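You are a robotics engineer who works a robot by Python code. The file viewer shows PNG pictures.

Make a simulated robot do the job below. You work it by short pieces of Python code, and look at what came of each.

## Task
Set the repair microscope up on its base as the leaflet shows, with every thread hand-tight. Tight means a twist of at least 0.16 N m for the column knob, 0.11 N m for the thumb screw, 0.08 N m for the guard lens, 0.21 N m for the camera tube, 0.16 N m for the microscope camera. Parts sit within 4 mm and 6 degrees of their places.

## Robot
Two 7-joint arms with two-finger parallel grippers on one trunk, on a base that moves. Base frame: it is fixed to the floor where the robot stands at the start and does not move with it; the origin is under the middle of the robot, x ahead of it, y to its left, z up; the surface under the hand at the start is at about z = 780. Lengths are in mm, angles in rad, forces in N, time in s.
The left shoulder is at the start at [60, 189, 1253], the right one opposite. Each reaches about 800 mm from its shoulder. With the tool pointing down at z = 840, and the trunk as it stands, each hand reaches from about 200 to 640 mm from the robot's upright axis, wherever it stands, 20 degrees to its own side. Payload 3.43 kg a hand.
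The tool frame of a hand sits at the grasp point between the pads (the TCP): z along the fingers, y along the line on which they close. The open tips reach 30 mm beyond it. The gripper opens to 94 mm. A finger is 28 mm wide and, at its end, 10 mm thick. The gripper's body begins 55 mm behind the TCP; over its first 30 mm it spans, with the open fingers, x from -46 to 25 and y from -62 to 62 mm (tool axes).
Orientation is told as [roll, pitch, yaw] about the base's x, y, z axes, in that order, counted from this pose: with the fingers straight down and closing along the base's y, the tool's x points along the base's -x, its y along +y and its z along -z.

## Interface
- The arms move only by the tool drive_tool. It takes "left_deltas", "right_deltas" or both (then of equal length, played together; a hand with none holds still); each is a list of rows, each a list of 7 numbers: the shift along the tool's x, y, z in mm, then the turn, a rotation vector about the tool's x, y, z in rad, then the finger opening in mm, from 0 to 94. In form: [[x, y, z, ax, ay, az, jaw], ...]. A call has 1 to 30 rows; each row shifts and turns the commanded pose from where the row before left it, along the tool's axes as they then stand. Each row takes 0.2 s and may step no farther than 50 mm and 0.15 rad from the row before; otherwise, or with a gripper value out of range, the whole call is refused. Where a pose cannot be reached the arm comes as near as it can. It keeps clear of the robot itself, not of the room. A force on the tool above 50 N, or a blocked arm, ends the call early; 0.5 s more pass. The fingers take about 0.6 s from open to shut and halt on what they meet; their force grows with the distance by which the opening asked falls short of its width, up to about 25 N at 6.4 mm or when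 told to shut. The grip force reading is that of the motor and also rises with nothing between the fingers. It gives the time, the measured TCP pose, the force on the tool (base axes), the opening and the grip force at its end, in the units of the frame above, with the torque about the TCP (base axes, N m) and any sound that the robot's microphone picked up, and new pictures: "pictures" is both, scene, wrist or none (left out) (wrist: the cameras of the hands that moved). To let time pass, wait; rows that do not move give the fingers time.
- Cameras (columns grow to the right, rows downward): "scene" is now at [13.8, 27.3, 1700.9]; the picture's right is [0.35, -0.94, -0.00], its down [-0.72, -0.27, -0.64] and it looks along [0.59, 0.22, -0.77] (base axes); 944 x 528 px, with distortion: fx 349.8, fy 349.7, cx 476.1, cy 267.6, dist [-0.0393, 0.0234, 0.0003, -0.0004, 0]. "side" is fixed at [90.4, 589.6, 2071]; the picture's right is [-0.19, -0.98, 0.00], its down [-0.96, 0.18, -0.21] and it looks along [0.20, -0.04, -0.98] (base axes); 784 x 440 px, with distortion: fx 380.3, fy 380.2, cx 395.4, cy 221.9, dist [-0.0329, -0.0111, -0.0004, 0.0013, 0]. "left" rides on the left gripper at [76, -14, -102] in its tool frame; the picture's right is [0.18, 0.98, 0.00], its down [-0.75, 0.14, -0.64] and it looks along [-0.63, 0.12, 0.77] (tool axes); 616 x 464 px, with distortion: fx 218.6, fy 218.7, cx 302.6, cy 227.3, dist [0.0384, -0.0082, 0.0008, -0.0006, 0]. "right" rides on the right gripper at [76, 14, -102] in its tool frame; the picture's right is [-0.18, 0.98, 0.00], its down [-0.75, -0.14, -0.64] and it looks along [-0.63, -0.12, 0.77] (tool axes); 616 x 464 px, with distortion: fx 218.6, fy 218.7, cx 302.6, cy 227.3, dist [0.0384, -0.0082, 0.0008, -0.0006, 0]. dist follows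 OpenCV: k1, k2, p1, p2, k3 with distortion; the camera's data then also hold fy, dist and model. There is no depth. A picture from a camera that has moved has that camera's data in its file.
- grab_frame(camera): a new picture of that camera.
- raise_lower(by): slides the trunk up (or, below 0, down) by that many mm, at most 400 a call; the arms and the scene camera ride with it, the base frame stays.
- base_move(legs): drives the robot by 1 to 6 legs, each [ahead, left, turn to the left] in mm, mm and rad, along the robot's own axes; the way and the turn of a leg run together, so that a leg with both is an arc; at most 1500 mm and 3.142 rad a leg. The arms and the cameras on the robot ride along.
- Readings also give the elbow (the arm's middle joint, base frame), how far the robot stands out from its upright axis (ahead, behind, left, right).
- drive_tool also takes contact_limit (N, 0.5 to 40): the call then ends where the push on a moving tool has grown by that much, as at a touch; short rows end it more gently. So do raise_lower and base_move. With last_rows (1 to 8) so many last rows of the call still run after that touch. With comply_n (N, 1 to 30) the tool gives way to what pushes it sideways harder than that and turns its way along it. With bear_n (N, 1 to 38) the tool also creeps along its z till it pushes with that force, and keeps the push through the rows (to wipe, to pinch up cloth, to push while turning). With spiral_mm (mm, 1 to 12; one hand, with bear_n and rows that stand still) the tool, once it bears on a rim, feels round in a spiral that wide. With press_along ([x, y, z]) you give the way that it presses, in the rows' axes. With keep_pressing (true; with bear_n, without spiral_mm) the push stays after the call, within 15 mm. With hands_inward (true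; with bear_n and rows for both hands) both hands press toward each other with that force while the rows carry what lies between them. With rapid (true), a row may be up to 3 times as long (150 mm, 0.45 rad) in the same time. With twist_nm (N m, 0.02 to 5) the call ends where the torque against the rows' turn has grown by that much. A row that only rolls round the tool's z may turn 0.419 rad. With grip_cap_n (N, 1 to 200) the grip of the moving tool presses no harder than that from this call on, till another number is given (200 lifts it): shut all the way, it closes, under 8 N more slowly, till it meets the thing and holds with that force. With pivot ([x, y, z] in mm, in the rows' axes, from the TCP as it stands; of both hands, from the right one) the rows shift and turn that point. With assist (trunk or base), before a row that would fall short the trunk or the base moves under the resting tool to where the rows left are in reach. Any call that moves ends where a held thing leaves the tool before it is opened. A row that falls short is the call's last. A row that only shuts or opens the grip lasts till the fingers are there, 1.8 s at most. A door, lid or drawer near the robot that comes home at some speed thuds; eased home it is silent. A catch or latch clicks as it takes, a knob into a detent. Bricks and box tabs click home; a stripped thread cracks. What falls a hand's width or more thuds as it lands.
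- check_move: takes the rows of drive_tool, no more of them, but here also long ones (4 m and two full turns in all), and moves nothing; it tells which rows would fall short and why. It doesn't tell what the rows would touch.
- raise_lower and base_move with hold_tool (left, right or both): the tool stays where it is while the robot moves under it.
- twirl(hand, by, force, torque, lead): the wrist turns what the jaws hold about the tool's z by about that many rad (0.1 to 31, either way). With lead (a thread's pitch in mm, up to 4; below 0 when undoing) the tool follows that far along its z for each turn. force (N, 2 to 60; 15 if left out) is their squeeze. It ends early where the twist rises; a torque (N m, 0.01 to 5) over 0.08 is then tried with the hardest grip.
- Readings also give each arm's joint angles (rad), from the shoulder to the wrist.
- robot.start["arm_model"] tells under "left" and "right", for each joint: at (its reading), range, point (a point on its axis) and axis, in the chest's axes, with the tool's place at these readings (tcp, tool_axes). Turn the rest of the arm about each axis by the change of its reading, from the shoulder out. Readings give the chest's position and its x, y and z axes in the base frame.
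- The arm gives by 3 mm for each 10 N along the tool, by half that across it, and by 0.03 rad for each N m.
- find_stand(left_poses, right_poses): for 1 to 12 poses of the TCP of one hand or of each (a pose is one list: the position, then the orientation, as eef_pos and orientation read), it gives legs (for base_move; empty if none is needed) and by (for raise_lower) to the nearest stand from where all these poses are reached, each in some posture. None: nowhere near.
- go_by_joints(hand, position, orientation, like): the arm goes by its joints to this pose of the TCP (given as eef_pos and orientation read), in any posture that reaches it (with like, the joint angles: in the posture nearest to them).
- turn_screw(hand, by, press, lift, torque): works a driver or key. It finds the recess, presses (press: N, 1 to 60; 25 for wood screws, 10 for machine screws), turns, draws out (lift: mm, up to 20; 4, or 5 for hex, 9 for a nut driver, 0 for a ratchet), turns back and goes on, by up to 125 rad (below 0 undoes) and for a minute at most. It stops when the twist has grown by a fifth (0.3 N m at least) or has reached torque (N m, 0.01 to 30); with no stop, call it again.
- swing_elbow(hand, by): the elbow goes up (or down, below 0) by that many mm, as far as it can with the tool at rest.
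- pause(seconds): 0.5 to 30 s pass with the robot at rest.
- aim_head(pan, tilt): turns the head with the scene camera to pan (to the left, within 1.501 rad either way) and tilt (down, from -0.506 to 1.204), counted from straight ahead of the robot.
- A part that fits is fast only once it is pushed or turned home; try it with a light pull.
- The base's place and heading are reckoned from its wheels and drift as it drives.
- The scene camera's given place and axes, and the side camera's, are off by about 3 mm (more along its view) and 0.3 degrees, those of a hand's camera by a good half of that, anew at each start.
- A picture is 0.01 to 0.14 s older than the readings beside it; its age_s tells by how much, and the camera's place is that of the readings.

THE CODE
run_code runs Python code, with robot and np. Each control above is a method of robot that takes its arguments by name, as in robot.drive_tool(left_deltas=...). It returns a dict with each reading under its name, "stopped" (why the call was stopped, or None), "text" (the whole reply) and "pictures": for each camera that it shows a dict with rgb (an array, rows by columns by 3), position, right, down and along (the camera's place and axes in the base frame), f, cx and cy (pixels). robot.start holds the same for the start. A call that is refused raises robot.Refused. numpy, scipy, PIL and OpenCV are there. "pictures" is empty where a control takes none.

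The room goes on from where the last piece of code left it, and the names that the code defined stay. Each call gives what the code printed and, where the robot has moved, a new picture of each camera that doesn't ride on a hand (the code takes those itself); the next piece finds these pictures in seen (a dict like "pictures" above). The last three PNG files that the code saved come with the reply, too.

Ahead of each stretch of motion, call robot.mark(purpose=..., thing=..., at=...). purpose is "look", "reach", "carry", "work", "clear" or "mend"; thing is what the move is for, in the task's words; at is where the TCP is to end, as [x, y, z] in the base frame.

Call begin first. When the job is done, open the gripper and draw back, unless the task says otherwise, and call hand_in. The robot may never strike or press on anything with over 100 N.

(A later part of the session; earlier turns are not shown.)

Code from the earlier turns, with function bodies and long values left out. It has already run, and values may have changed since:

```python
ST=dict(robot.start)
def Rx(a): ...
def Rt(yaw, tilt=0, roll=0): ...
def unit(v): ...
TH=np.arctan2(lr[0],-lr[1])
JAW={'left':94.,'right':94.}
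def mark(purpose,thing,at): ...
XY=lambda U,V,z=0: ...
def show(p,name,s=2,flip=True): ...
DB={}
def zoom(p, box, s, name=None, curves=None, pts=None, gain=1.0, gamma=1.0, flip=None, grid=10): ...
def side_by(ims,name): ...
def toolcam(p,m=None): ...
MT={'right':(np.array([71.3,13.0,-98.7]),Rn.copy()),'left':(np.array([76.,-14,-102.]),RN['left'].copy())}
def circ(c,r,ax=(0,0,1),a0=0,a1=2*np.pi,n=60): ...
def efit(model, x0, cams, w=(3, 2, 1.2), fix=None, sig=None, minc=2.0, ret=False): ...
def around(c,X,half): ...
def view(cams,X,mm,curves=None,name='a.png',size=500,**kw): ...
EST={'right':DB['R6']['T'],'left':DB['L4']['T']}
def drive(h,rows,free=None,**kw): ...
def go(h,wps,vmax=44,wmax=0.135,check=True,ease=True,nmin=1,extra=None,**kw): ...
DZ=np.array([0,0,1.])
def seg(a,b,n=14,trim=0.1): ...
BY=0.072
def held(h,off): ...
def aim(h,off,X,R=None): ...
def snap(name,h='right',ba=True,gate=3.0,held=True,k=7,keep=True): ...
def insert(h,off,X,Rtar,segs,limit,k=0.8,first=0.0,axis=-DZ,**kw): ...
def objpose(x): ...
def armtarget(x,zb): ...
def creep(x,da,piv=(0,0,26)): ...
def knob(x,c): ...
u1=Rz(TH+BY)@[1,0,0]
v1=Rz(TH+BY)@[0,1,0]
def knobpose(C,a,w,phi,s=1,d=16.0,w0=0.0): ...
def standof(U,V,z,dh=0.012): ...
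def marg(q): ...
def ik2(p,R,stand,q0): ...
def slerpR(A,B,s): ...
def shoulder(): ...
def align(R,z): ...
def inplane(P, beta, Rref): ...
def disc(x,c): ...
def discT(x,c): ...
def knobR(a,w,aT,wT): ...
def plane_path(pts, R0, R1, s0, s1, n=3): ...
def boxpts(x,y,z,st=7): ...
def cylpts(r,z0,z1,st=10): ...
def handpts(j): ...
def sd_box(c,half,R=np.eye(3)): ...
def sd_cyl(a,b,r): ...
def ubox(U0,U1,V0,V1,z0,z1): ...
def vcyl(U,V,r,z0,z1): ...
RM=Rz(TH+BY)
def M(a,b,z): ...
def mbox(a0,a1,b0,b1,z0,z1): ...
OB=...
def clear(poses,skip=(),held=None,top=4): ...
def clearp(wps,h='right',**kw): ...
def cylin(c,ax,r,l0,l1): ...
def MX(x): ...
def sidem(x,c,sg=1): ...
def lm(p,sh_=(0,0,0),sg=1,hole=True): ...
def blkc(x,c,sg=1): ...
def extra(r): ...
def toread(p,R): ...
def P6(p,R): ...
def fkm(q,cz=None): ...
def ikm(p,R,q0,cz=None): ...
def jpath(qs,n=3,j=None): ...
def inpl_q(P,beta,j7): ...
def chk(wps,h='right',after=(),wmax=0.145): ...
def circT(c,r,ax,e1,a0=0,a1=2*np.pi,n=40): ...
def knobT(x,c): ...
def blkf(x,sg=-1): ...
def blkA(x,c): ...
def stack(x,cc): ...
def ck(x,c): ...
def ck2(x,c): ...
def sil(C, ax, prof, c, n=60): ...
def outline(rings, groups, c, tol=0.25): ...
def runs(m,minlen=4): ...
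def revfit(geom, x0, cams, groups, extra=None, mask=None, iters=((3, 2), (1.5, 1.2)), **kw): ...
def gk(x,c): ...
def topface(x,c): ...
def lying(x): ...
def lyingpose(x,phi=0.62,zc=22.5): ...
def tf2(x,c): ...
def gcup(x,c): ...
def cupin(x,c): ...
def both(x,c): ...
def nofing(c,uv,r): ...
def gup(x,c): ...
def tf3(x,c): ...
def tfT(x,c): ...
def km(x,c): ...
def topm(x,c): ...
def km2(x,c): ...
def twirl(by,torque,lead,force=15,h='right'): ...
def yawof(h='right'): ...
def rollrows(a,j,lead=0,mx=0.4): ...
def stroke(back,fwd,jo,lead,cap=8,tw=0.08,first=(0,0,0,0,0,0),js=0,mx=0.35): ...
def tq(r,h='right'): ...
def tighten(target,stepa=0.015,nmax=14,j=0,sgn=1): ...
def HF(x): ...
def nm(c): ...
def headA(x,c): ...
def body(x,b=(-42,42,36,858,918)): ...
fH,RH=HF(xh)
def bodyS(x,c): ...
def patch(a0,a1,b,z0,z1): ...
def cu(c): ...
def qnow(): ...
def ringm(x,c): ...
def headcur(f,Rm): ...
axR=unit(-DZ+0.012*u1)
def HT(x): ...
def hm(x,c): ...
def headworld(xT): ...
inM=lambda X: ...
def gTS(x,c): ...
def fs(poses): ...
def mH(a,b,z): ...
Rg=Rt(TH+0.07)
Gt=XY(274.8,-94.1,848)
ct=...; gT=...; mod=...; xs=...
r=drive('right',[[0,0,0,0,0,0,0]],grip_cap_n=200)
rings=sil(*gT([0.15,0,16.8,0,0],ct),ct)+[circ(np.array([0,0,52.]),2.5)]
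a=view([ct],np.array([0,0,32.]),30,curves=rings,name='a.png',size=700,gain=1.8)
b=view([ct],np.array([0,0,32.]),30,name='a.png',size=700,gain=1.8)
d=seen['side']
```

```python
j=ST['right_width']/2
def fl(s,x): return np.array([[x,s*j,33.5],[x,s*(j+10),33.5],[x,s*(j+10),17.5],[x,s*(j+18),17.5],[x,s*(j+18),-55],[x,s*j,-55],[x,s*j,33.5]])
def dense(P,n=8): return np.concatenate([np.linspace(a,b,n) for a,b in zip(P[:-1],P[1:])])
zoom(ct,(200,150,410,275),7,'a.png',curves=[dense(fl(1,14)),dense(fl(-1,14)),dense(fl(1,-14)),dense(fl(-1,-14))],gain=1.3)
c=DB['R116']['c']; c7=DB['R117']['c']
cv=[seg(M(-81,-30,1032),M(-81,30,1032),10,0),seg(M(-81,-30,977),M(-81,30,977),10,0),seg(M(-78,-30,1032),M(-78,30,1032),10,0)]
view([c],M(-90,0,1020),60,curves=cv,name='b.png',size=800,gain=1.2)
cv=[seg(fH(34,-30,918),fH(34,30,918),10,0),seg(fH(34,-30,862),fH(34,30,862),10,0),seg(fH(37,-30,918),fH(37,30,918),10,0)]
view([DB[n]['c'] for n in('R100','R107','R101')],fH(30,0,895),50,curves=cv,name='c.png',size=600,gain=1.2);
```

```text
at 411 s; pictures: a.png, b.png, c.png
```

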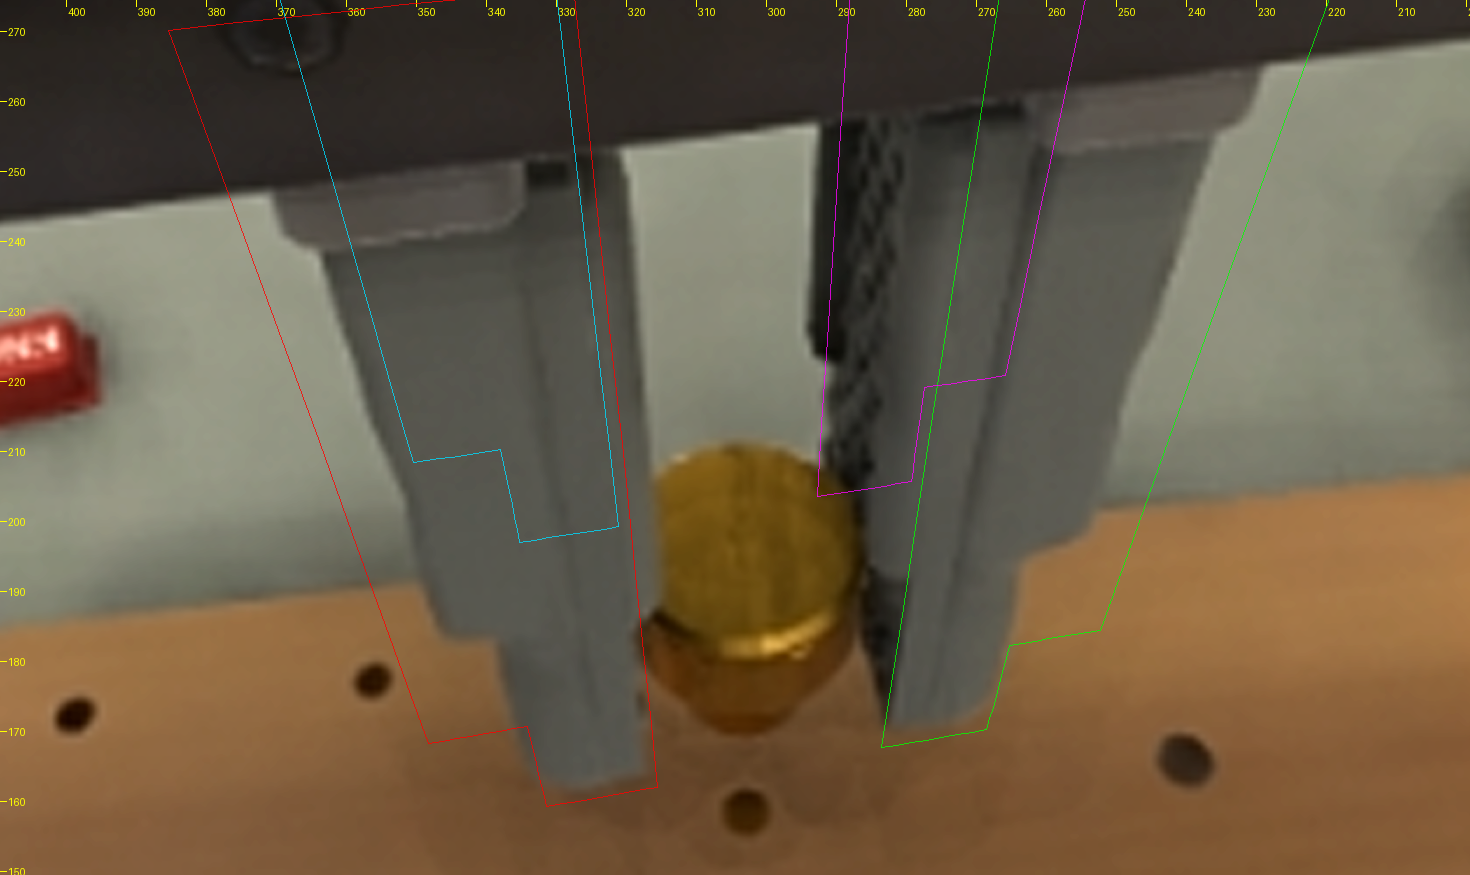

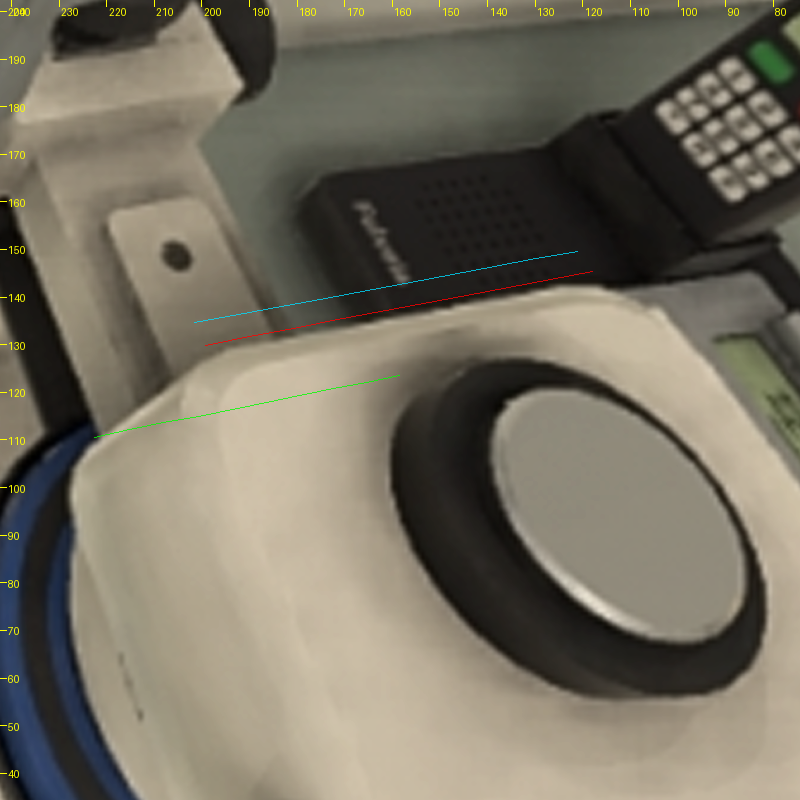

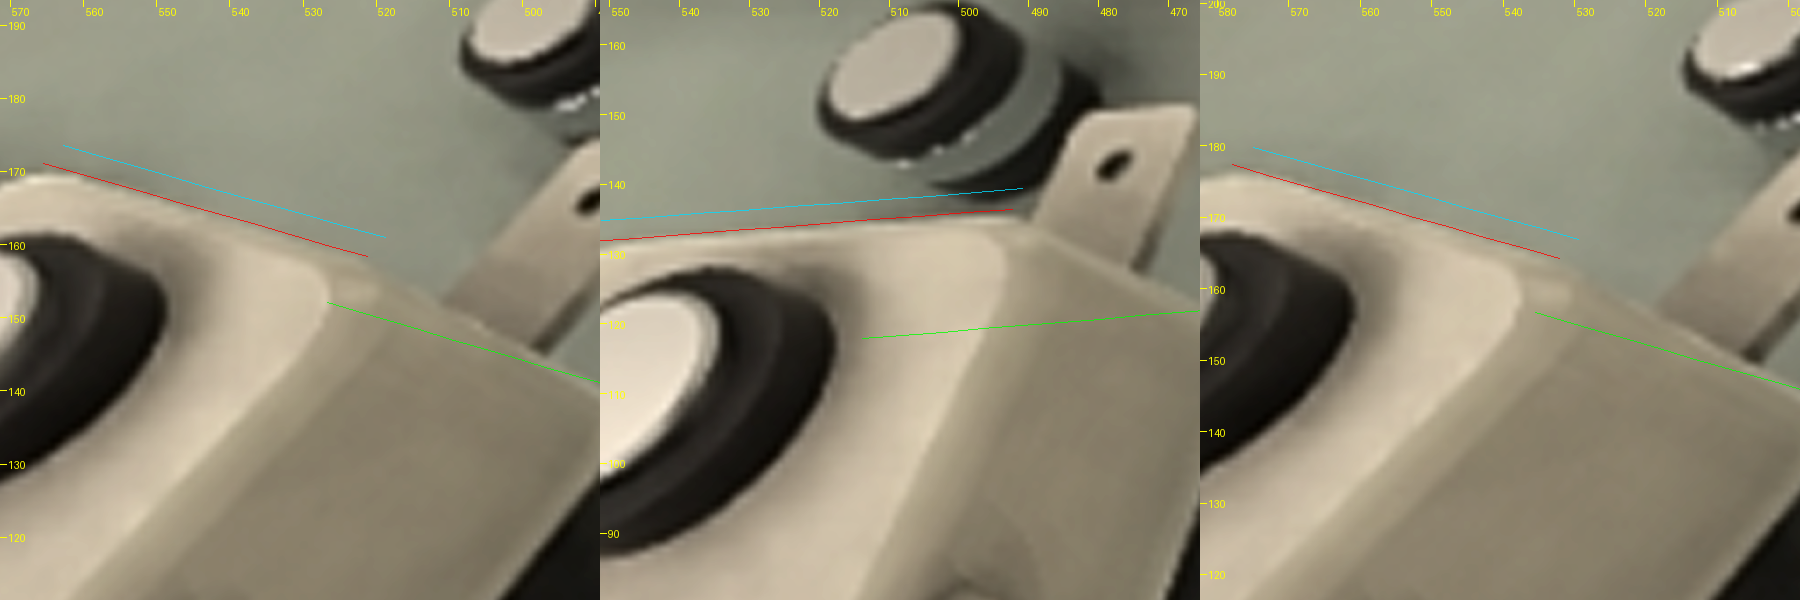

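```python
OB.pop('thumb'); OB['head']=mbox(-155,-81.5,-38,38,972,1032)
offN=np.array([0.05,0,43.1]); heldT=np.r_[cylin(np.array([0,0,17.]),np.array([0,0,1.]),11,0,12),cylin(np.array([0,0,29.]),np.array([0,0,1.]),6,0,14),cylin(np.array([0,0,43.]),np.array([0,0,1.]),2.5,0,9)]
HOLE=M(-53.2,0.1,976.8)
RS=lambda th:align(Rt(TH+BY+th),axR)
R1=RS(0.42); pA,_=aim('right',offN,HOLE-axR*15,R1)
p0,R0=EST['right']
JAW['right']=21
wps=[(XY(318,-98,886),R0,21),(XY(400,-128,930),R0,21),(XY(545,-290,1085),RS(0.2),21),(pA+[0,0,62]+v1*6,RS(0.38),21),(pA+[0,0,30],R1,21),(pA,R1,21)]
clearp(wps,held=heldT); JAW['right']=0
wps=[(w[0],w[1],0) for w in wps]
if chk(wps,after=[(pA+axR*14,R1),(pA+axR*16,RS(-.45))]):
    r=go('right',wps)
    c=snap('R121',gate=4,k=10); show(DB['R121'],'a.png',2.5)
```

```text
clear: [(('fingers', 'head'), 3.3, 14), (('held', 'tab'), 5.9, 14), (('held', 'beam'), 9.9, 14), (('fingers', 'block'), 14.6, 14)]
  rows 14 k 1 every row is in reach
right t 414.7 uvz [ 586.8 -412.5 1033.5] ori [-0.003 -0.01   0.494] F [ 0.6  0.8 -0.7] T [0.   0.   0.03] w 20.7 g 24.7 q [ 0.61  1.09  0.24  1.11  0.01  0.7  -1.1 ] chest 1343.1 
   >> stops so far: 3, the hardest at 74 N
   read-pred [-1.2 -1.3 -1.4] [1. 2. 2.]
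R121 {'R48': 103, 'R107': 109, 'R39': 103, 'R113': 56, 'R31': 92, 'R114': 56, 'R63': 81, 'R100': 61, 'R35': 83, 'R16': 6}
BA 52 pics 3354 pts med px 0.17 mount [ 71.843  12.917 -98.803] [-0.001 -2.336 -2.77 ] drift {6: array([7.33 , 3.075, 9.493])}
   R121 inl 120 true-read [-0.4 -0.2  0.3 -0.6  0.6 -0.7]
   est [ 587.37 -413.2  1034.15] [-0.002 -0.009  0.494]
at 415 s; pictures: scene, side, a.png
```

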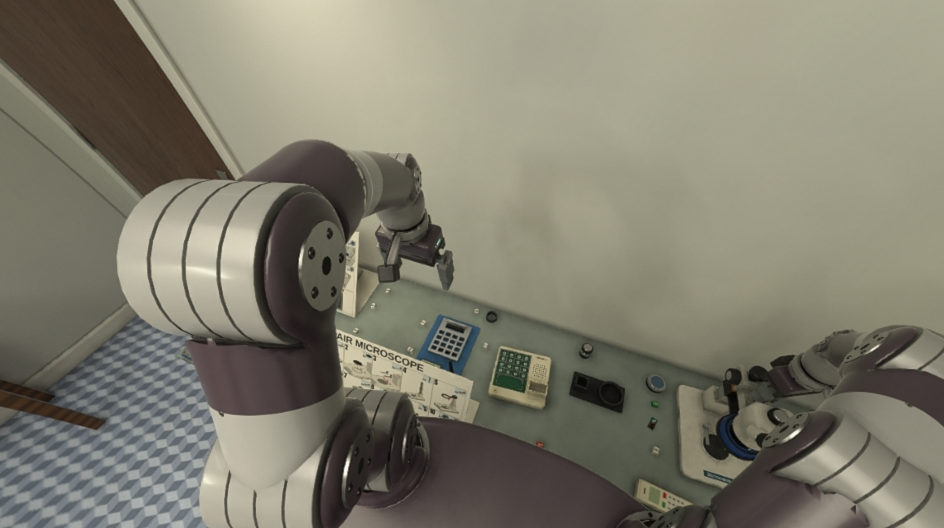

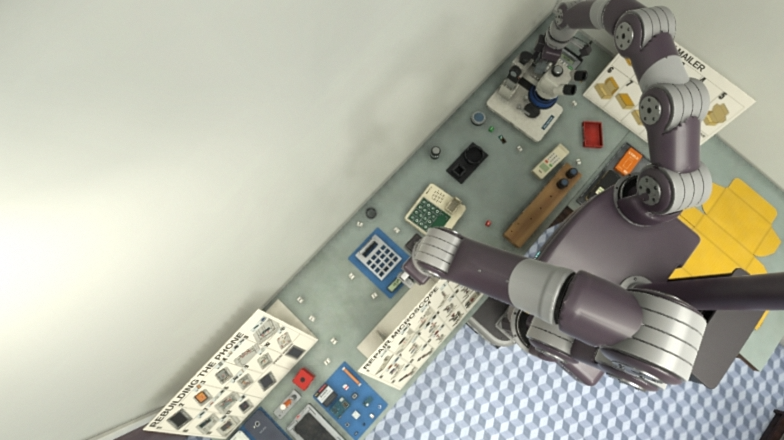

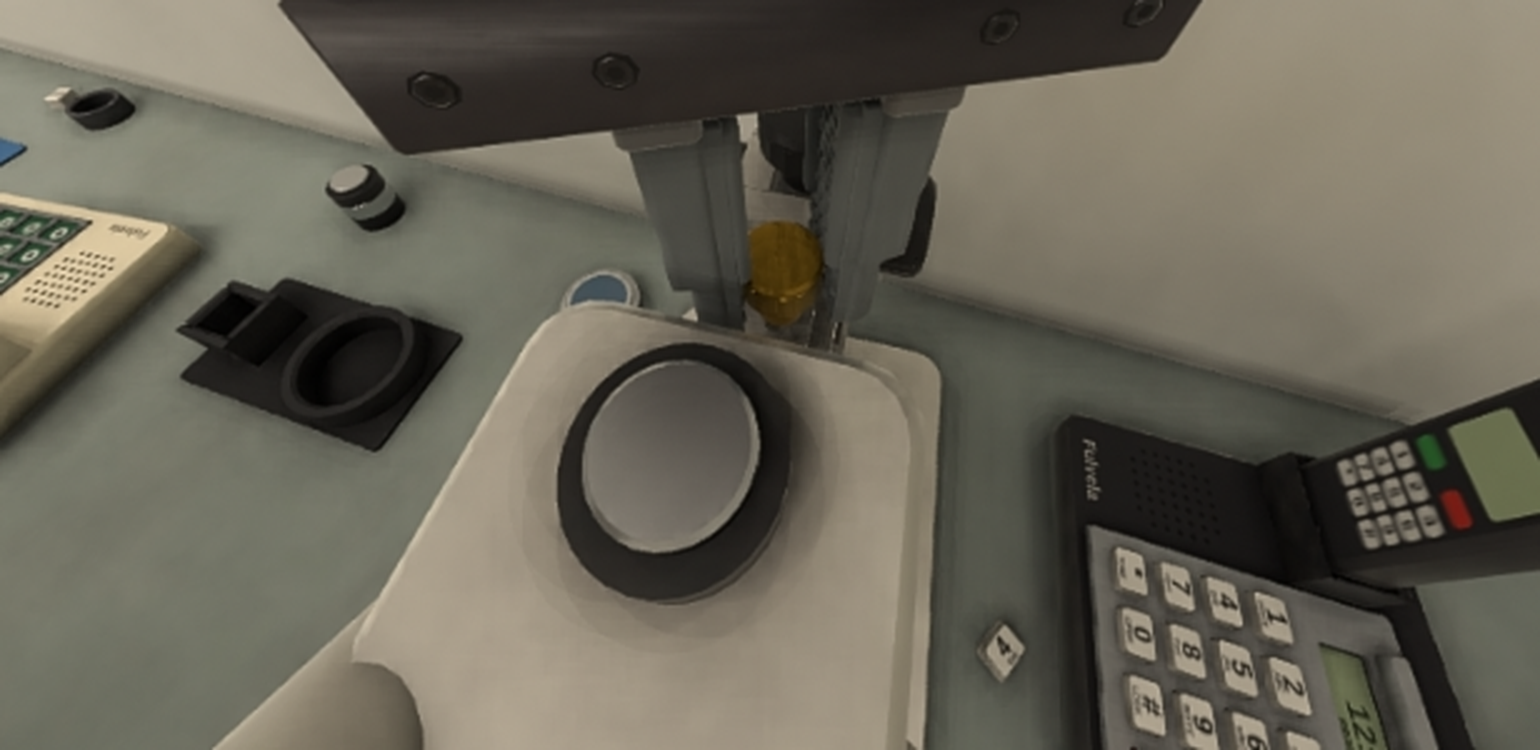

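```python
c=DB['R121']['c']
xa_=efit(lambda x,c:[circ(M(x[0],x[1],x[2]),12.45,n=50)],[-108.1,0.9,1047.8],[c],w=(3,2,1.2))
xb_=efit(lambda x,c:[circ(M(x[0],x[1],x[2]),x[3],n=50)],[-108.1,0.9,1047.8,12.4],[c,DB['R116']['c'],DB['R117']['c']],w=(3,2,1.2))
xc_=efit(lambda x,c:[circ(M(x[0],x[1],x[2]),xb_[3],n=50)],xb_[:3],[c],w=(3,2,1.2),fix=[2])
ct=toolcam(DB['R121'],MT['right']); xs,mod=revfit(gT,[0,0,16.8,0,0],[ct],[[0,1,2],[3,4]],fix=[2,3,4],iters=((2,1.2),),mask=lambda c,uv,r:np.abs(uv[:,0]-303)<11)
print(inM(held('right',offN)),inM(HOLE))
view([c],M(-107,0,1047),22,curves=[circ(M(*xb_[:3]),xb_[3])],name='a.png',size=700,gain=1.2);
```

```text
fit [-108.288    0.849 1047.828] n 50 med 0.10
   fit [-108.203    0.856 1047.788   12.443] n 146 med 0.17
   fit [-108.286    0.852 1047.788] n 50 med 0.10
   fit [ 0.067 -0.132 16.8    0.     0.   ] n 33 med 0.17
[-54.255  -1.752 991.054] [-53.2   0.1 976.8]
at 415 s; pictures: a.png
```

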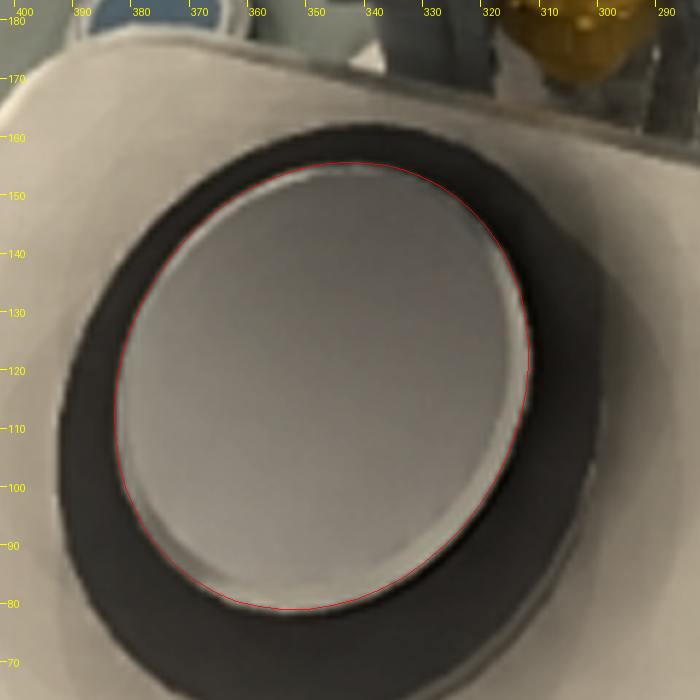

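```python
axR=unit(-DZ+0.015*u1); R1=RS(0.42)
offN=np.array([0.05,-0.1,43.1])
r=insert('right',offN,HOLE,R1,[(1,1)],4,k=1.0,first=1.0,axis=axR)
def portfix(name):
    c=snap(name,gate=4,k=8,keep=False); x=efit(lambda x,c:[circ(M(x[0],x[1],x[2]),12.443,n=50)],[-108.2,0.86,1047.79],[c],w=(3,2,1.2),fix=[2])
    return RM@np.array([-108.2-x[0],0.86-x[1],0])
e=portfix('R122'); print(inM(held('right',offN)+e),e)
```

```text
corr [0.658 1.996 0.012] [ 0.002 -0.006 -0.002]
right t 415.3 uvz [ 588.5 -409.8 1031.7] ori [-0.001 -0.016  0.495] F [ 0.6  0.7 -0.6] T [0.   0.   0.01] w 20.7 g 24.7 q [ 0.61  1.09  0.24  1.11  0.02  0.69 -1.1 ] chest 1343.1 
   >> stops so far: 3, the hardest at 74 N
   read-pred [ 0.7  1.3 -0.5] [6. 0. 3.]
R122 {'R121': 269, 'R48': 97, 'R107': 104, 'R39': 104, 'R31': 95, 'R113': 57, 'R100': 59, 'R114': 60}
BA 53 pics 3465 pts med px 0.17 mount [ 71.871  12.92  -98.824] [ 0.009 -2.364 -2.793] drift {6: array([7.702, 2.753, 9.038])}
   R122 inl 206 true-read [ 0.4 -1.   0.4  0.3  0.   0.9]
   est [ 588.8  -411.32 1031.98] [-0.001 -0.016  0.494]
   fit [-108.21     0.832 1047.79 ] n 50 med 0.09
[-52.377   0.116 988.889] [-0.011  0.027  0.   ]
at 415 s; pictures: scene, side
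```

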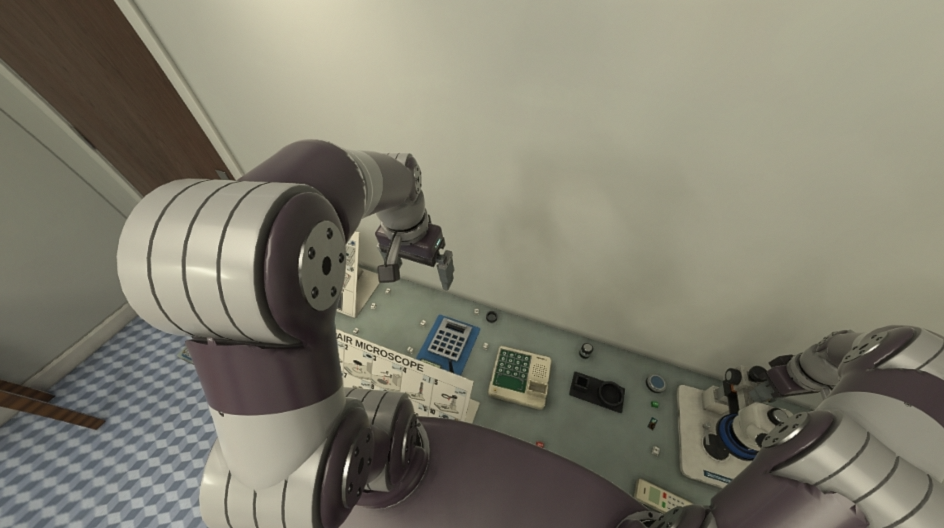

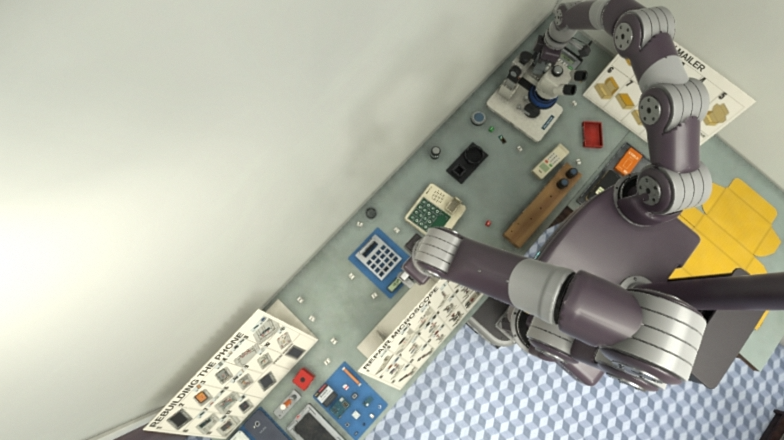

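```python
r=insert('right',offN,HOLE,R1,[(14,1)],3,k=0.75,first=0.5,axis=axR); print(extra(r))
e=portfix('R123'); print(inM(held('right',offN)+e),e)
```

```text
corr [-0.993 -0.06  -0.015] [-0.005 -0.004 -0.002]
right t 417.7 uvz [ 588.6 -411.6 1023.9] ori [-0.01  -0.014  0.486] F [-2.3  0.2 -0.9] T [ 0.03 -0.01  0.  ] w 20.7 g 25.0 q [ 0.61  1.1   0.25  1.1   0.02  0.67 -1.09] chest 1343.1 STOP stopped in row 10 (right hand): the force on the tool changed by as much as was asked; the commanded pose now lies on the row's line, as far along as the tool got
   >> stops so far: 3, the hardest at 74 N | stopped in row 10 (right hand): the force on the tool changed by as much as was asked; the commanded pose now lies on the row's line, as far along as the tool got
[]
R123 {'R121': 271, 'R48': 110, 'R31': 117, 'R107': 106, 'R39': 101, 'R113': 57, 'R114': 66, 'R100': 60}
BA 53 pics 3450 pts med px 0.17 mount [ 71.865  12.913 -98.8  ] [-0.017 -2.471 -2.826] drift {6: array([7.254, 2.893, 9.382])}
   R123 inl 206 true-read [-0.3 -0.3 -0.2 -1.3 -0.  -0.2]
   est [ 588.53 -410.59 1023.77] [-0.007 -0.016  0.486]
   fit [-108.092    0.995 1047.79 ] n 50 med 0.09
[-52.632   0.426 980.672] [ 0.006 -0.173  0.   ]
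at 418 s; pictures: scene, side
```

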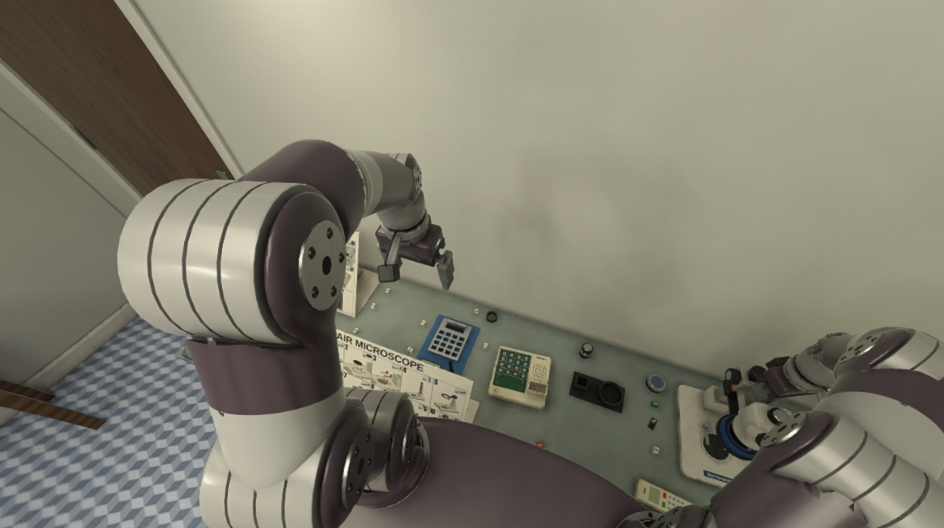

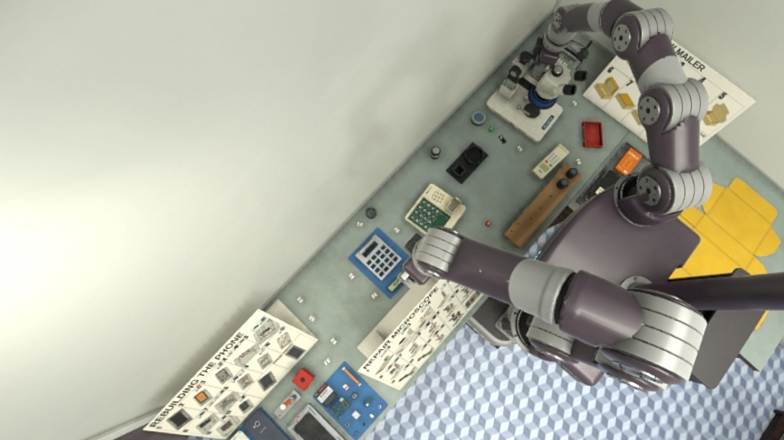

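```python
r=insert('right',offN,HOLE,R1,[(7,0.7)],4,k=0.8,first=0.3,axis=axR); print(extra(r))
e=portfix('R124'); print(inM(held('right',offN)+e),e)
ct=toolcam(DB['R124'],MT['right']); xs,mod=revfit(gT,[0,0,16.8,0,0],[ct],[[0,1,2],[3,4]],fix=[2,3,4],iters=((2,1.2),),mask=lambda c,uv,r:np.abs(uv[:,0]-303)<11)
view([ct],np.array([0,0,32.]),30,curves=mod(xs,ct),name='a.png',size=700,gain=1.8);
```

```text
corr [-0.699 -0.514 -0.011] [-0.001  0.002  0.006]
right t 419.1 uvz [ 588.3 -411.5 1023.9] ori [-0.009 -0.017  0.495] F [ 0.1 -0.5  0.8] T [ 0.02 -0.05  0.  ] w 20.7 g 24.8 q [ 0.61  1.1   0.25  1.1   0.02  0.67 -1.1 ] chest 1343.1 STOP stopped in row 5 (right hand): the force on the tool changed by as much as was asked; the commanded pose now lies on the row's line, as far along as the tool got
   >> stops so far: 3, the hardest at 74 N | stopped in row 5 (right hand): the force on the tool changed by as much as was asked; the commanded pose now lies on the row's line, as far along as the tool got
[]
R124 {'R121': 229, 'R48': 100, 'R31': 100, 'R107': 106, 'R39': 95, 'R113': 54, 'R114': 65, 'R100': 43}
BA 53 pics 3437 pts med px 0.17 mount [ 71.867  12.919 -98.803] [ 0.024 -2.453 -2.802] drift {6: array([7.394, 2.974, 9.338])}
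   R124 inl 172 true-read [ 0.1 -0.2 -0.1 -0.3  0.2  0.1]
   est [ 588.49 -410.82 1023.88] [-0.006 -0.017  0.494]
   fit [-108.144    0.71  1047.79 ] n 50 med 0.08
[-52.599   0.547 980.782] [-0.14   0.078  0.   ]
   fit [ 0.708 -0.087 16.8    0.     0.   ] n 26 med 0.30
at 419 s; pictures: scene, side, a.png
```

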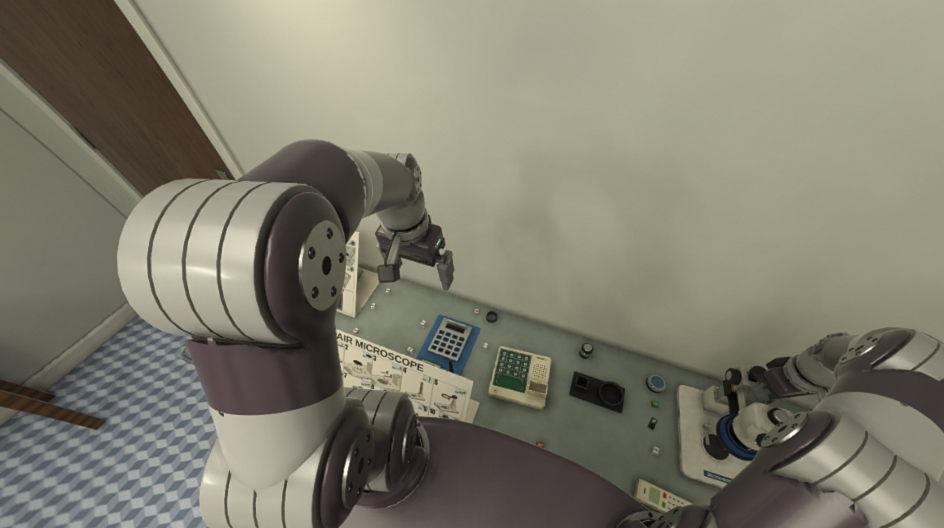

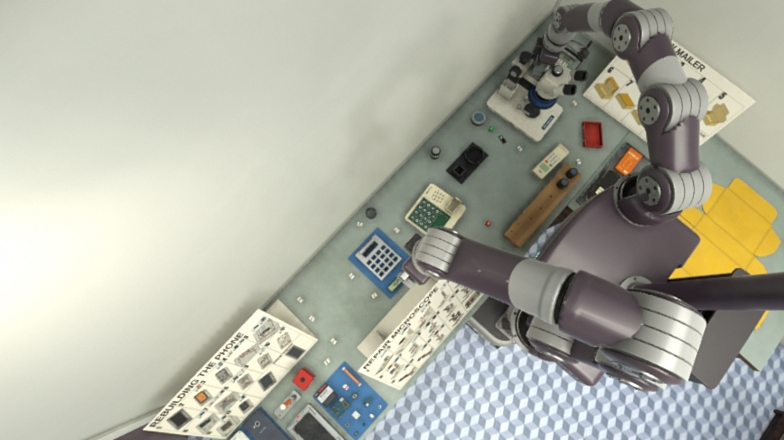

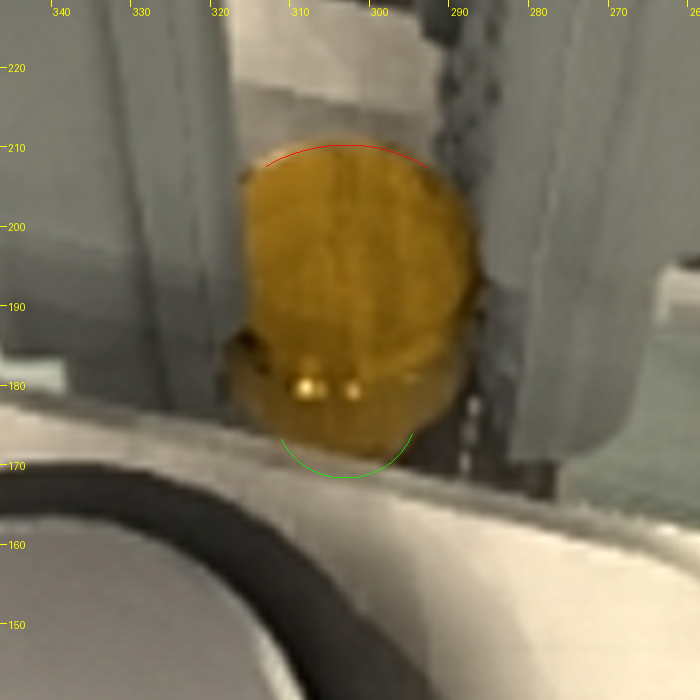

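```python
mark('work','thumb screw',M(-53,0,1020))
z0=EST['right'][0][2]
r=drive('right',[[0,0,0,0,0,0,0]]+rollrows(0.86,0,0,0.15),bear_n=3); print(extra(r), r['text'][-400:])
e=portfix('R125'); print(inM(held('right',offN)+e),e, yawof()-BY)
```

```text
right t 421.1 uvz [ 586.7 -411.5 1024. ] ori [ 0.002 -0.016 -0.364] F [ 2.1 -2.3  1.1] T [ 0.03 -0.04  0.02] w 20.7 g 25.0 q [ 0.61  1.1   0.25  1.1   0.01  0.67 -0.24] chest 1343.1 
   >> stops so far: 3, the hardest at 74 N
[] .8, 1415.9]
right joints allow a turn about the tool's z of: [3.142, -2.793]
trunk travel left (down, up): [-916.0, 74.0]
robot x, y, heading: [40.1, 113.7, 0.646]
stands out: [529.0, 264.0, 322.0, 532.0]
chest position: [43.0, 111.9, 1343.1]
chest axes: [[0.7991, 0.6012, -0.0016], [-0.6012, 0.7991, 0.0011], [0.0019, 0.0001, 1.0]]
head pan, tilt: [0.361, 0.881]
stops so far: 3, the hardest at 74 N
R125 {'R121': 32, 'R113': 40, 'R114': 32, 'R31': 53, 'R48': 90, 'R16': 31, 'R39': 66, 'R107': 77}
BA 53 pics 3361 pts med px 0.17 mount [ 71.864  12.932 -98.832] [ 0.015 -2.312 -2.723] drift {6: array([ 7.439,  3.333, 10.001])}
   R125 inl 82 true-read [ 0.5  0.2 -0.4 -1.1  0.4 -0.7]
   est [ 588.1  -411.36 1023.62] [ 0.004 -0.016 -0.362]
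   fit [-108.595    0.513 1047.79 ] n 50 med 0.16
[-52.738   0.108 980.526] [0.073 0.52  0.   ] -0.43411694997342826
at 421 s; pictures: scene, side
```

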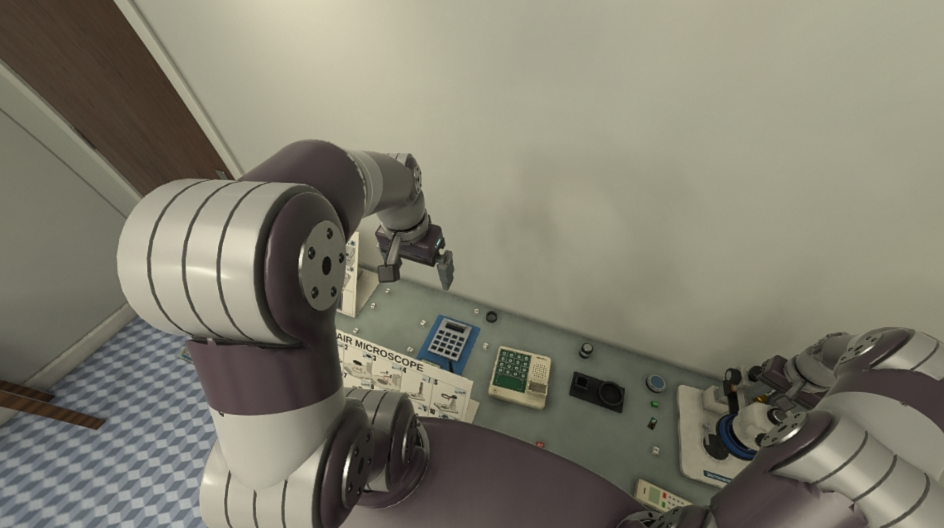

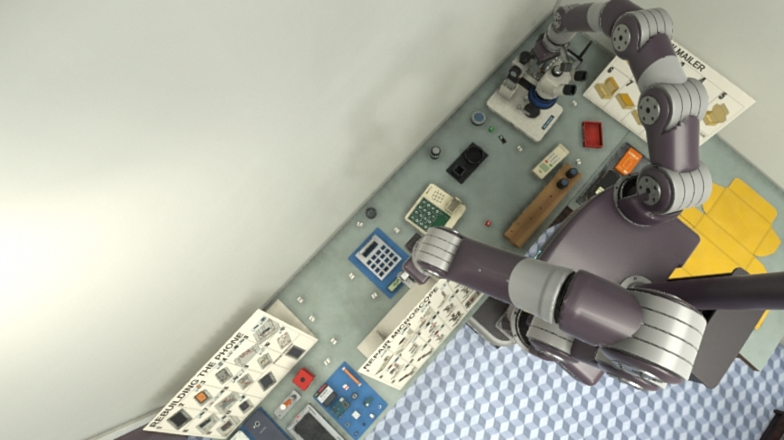

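```python
R=EST['right'][1]; cor=R.T@np.array([0.5,-0.6,0])
r=drive('right',[[cor[0],cor[1],-2.0,0,0,0,0],[0,0,0,0,0,0,0],[0,0,0,0,0,0,0]]); print(extra(r))
```

```text
right t 421.7 uvz [ 587.  -411.3 1024.1] ori [ 0.004 -0.013 -0.363] F [ 3.   0.2 -3.6] T [ 0.   -0.11  0.04] w 20.7 g 24.9 q [ 0.61  1.1   0.25  1.1   0.01  0.67 -0.24] chest 1344.0 
   >> stops so far: 3, the hardest at 74 N
   read-pred [-1.2  0.8 -1.5] [ 1.  3. -1.]
['right_mean force: [2.37, 2.29, -2.81]']
at 422 s; pictures: scene, side
```

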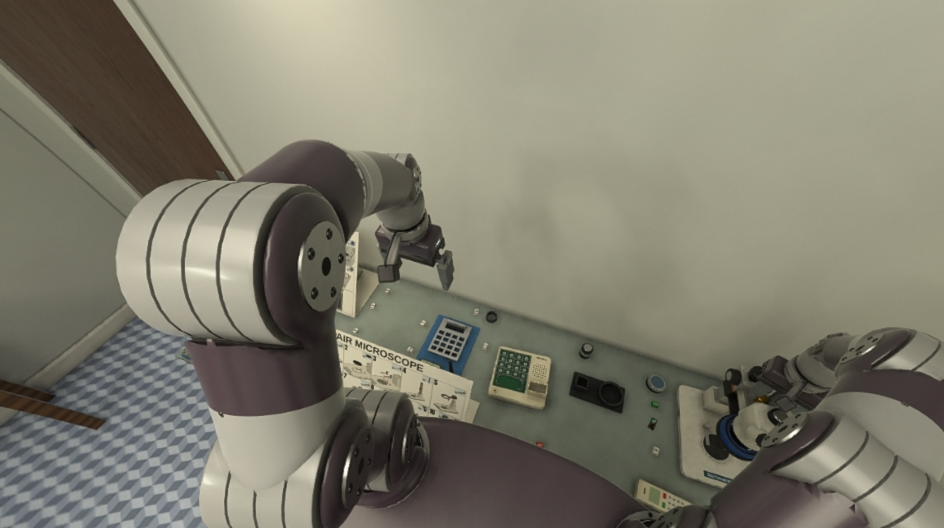

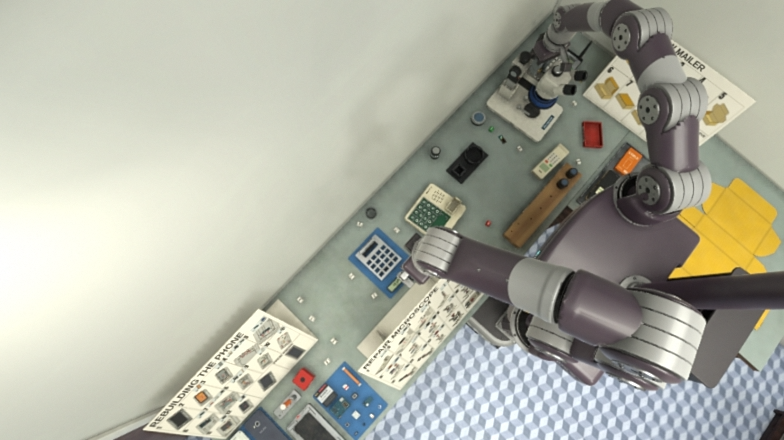

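```python
R=EST['right'][1]; cor=R.T@(u1*1.0)
turned=0.86
def strokes(n,first=(0,0,0,0,0,0),hi=0.44,lo=-0.44,jo=29,lead=1.5,cap=7,tw=0.06,ref=BY):
    global turned
    for i in range(n):
        y=yawof()-ref
        r=stroke(hi-y if i==0 else hi-lo,hi-lo,jo,lead,cap=cap,tw=tw,first=first if i==0 else (0,0,0,0,0,0),mx=0.3)
        turned+=hi-(yawof()-ref); print('  ** turned %.2f twist %.3f'%(turned,tq(r)),[l for l in extra(r) if 'mean' not in l])
        if r['stopped']: break
    return r
r=strokes(4,first=(cor[0],cor[1],0.8,0,0,0))
e=portfix('R126'); print(inM(held('right',offN)+e),e, yawof()-BY)
ct=toolcam(DB['R126'],MT['right'])
view([ct],np.array([0,0,32.]),30,curves=sil(*gT([0,0,16.8,0,0],ct),ct),name='a.png',size=700,gain=1.8);
```

```text
right t 424.2 uvz [ 588.  -411.3 1024.7] ori [-0.008 -0.006  0.513] F [-0.4  3.2 -0.3] T [ 0.06  0.02 -0.04] w 20.6 g 6.9 q [ 0.61  1.1   0.26  1.09  0.    0.68 -1.11] chest 1344.5 
   >> stops so far: 3, the hardest at 74 N
   read-pred [-0.8  0.5  0.2] [-3.  6.  1.]
right t 425.4 uvz [ 588.3 -411.9 1024.6] ori [-0.003 -0.012 -0.376] F [-2.4 -0.2  0.4] T [-0.   -0.02  0.03] w 20.6 g 6.6 q [ 0.61  1.1   0.26  1.08  0.    0.68 -0.21] chest 1342.8 
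   >> stops so far: 3, the hardest at 74 N
   read-pred [-0.2 -0.3  0.2] [-4.  2. -9.]
  ** turned 1.74 twist 0.030 []
right t 427.9 uvz [ 589.1 -410.2 1023.9] ori [-0.01  -0.008  0.515] F [0.3 2.9 0.3] T [0.06 0.02 0.01] w 21.6 g 6.9 q [ 0.61  1.1   0.27  1.08  0.01  0.68 -1.11] chest 1344.5 
   >> stops so far: 3, the hardest at 74 N
   read-pred [ 0.7  1.5 -0.6] [ 0. -1.  7.]
right t 429.2 uvz [ 587.5 -411.8 1023.7] ori [-0.003 -0.012 -0.368] F [-0.8  0.5  0.5] T [-0.01  0.03 -0.03] w 21.5 g 6.7 q [ 0.61  1.1   0.27  1.07  0.    0.69 -0.22] chest 1343.5 
   >> stops so far: 3, the hardest at 74 N
   read-pred [-1.2 -0.9 -0.3] [-2.  1.  0.]
  ** turned 2.62 twist -0.030 []
right t 431.7 uvz [ 588.9 -411.2 1024.1] ori [-0.008 -0.011  0.508] F [-0.4  3.  -0.2] T [ 0.08 -0.01  0.01] w 21.0 g 6.0 q [ 0.61  1.1   0.28  1.07  0.01  0.69 -1.11] chest 1343.6 
   >> stops so far: 3, the hardest at 74 N
   read-pred [0.7 0.2 0.3] [ 4. -3. -4.]
right t 432.9 uvz [ 587.7 -412.5 1022.6] ori [ 0.001 -0.011 -0.372] F [ 0.9 -0.7  0.3] T [-0.04 -0.03  0.08] w 21.0 g 6.7 q [ 0.61  1.1   0.28  1.06  0.01  0.69 -0.22] chest 1343.6 
   >> stops so far: 3, the hardest at 74 N
   read-pred [-0.8 -1.2 -1.2] [ 1.  2. -2.]
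  ** turned 3.51 twist 0.080 []
right t 435.8 uvz [ 587.7 -410.6 1023.5] ori [-0.008 -0.011  0.511] F [-1.6 -0.3  0.7] T [0.   0.02 0.01] w 20.8 g 7.2 q [ 0.61  1.09  0.29  1.06  0.01  0.69 -1.11] chest 1344.6 
   >> stops so far: 3, the hardest at 74 N
   read-pred [-0.4  1.3  0.3] [ 2. -2.  2.]
right t 437.0 uvz [ 588.  -411.2 1023.2] ori [-0.004 -0.013 -0.374] F [-1.2 -1.   0.7] T [ 0.03  0.   -0.01] w 20.6 g 5.8 q [ 0.61  1.09  0.29  1.06 -0.    0.69 -0.22] chest 1344.5 
   >> stops so far: 3, the hardest at 74 N
   read-pred [0.1 0.  0.1] [-6.  2. -4.]
  ** turned 4.39 twist -0.010 []
R126 {'R121': 31, 'R113': 37, 'R114': 38, 'R31': 59, 'R48': 93, 'R16': 34, 'R39': 63, 'R107': 75}
BA 53 pics 3366 pts med px 0.17 mount [ 71.87   12.925 -98.812] [-0.013 -2.428 -2.74 ] drift {6: array([7.47 , 3.248, 9.954])}
   R126 inl 90 true-read [ 0.5  0.1 -0.5  0.1 -1.  -0.8]
   est [ 588.29 -411.51 1022.6 ] [-0.004 -0.015 -0.373]
   fit [-108.516    0.189 1047.79 ] n 50 med 0.17
[-52.815  -0.029 979.505] [-0.197  0.715  0.   ] -0.4454623942040871
at 437 s; pictures: scene, side, a.png
```

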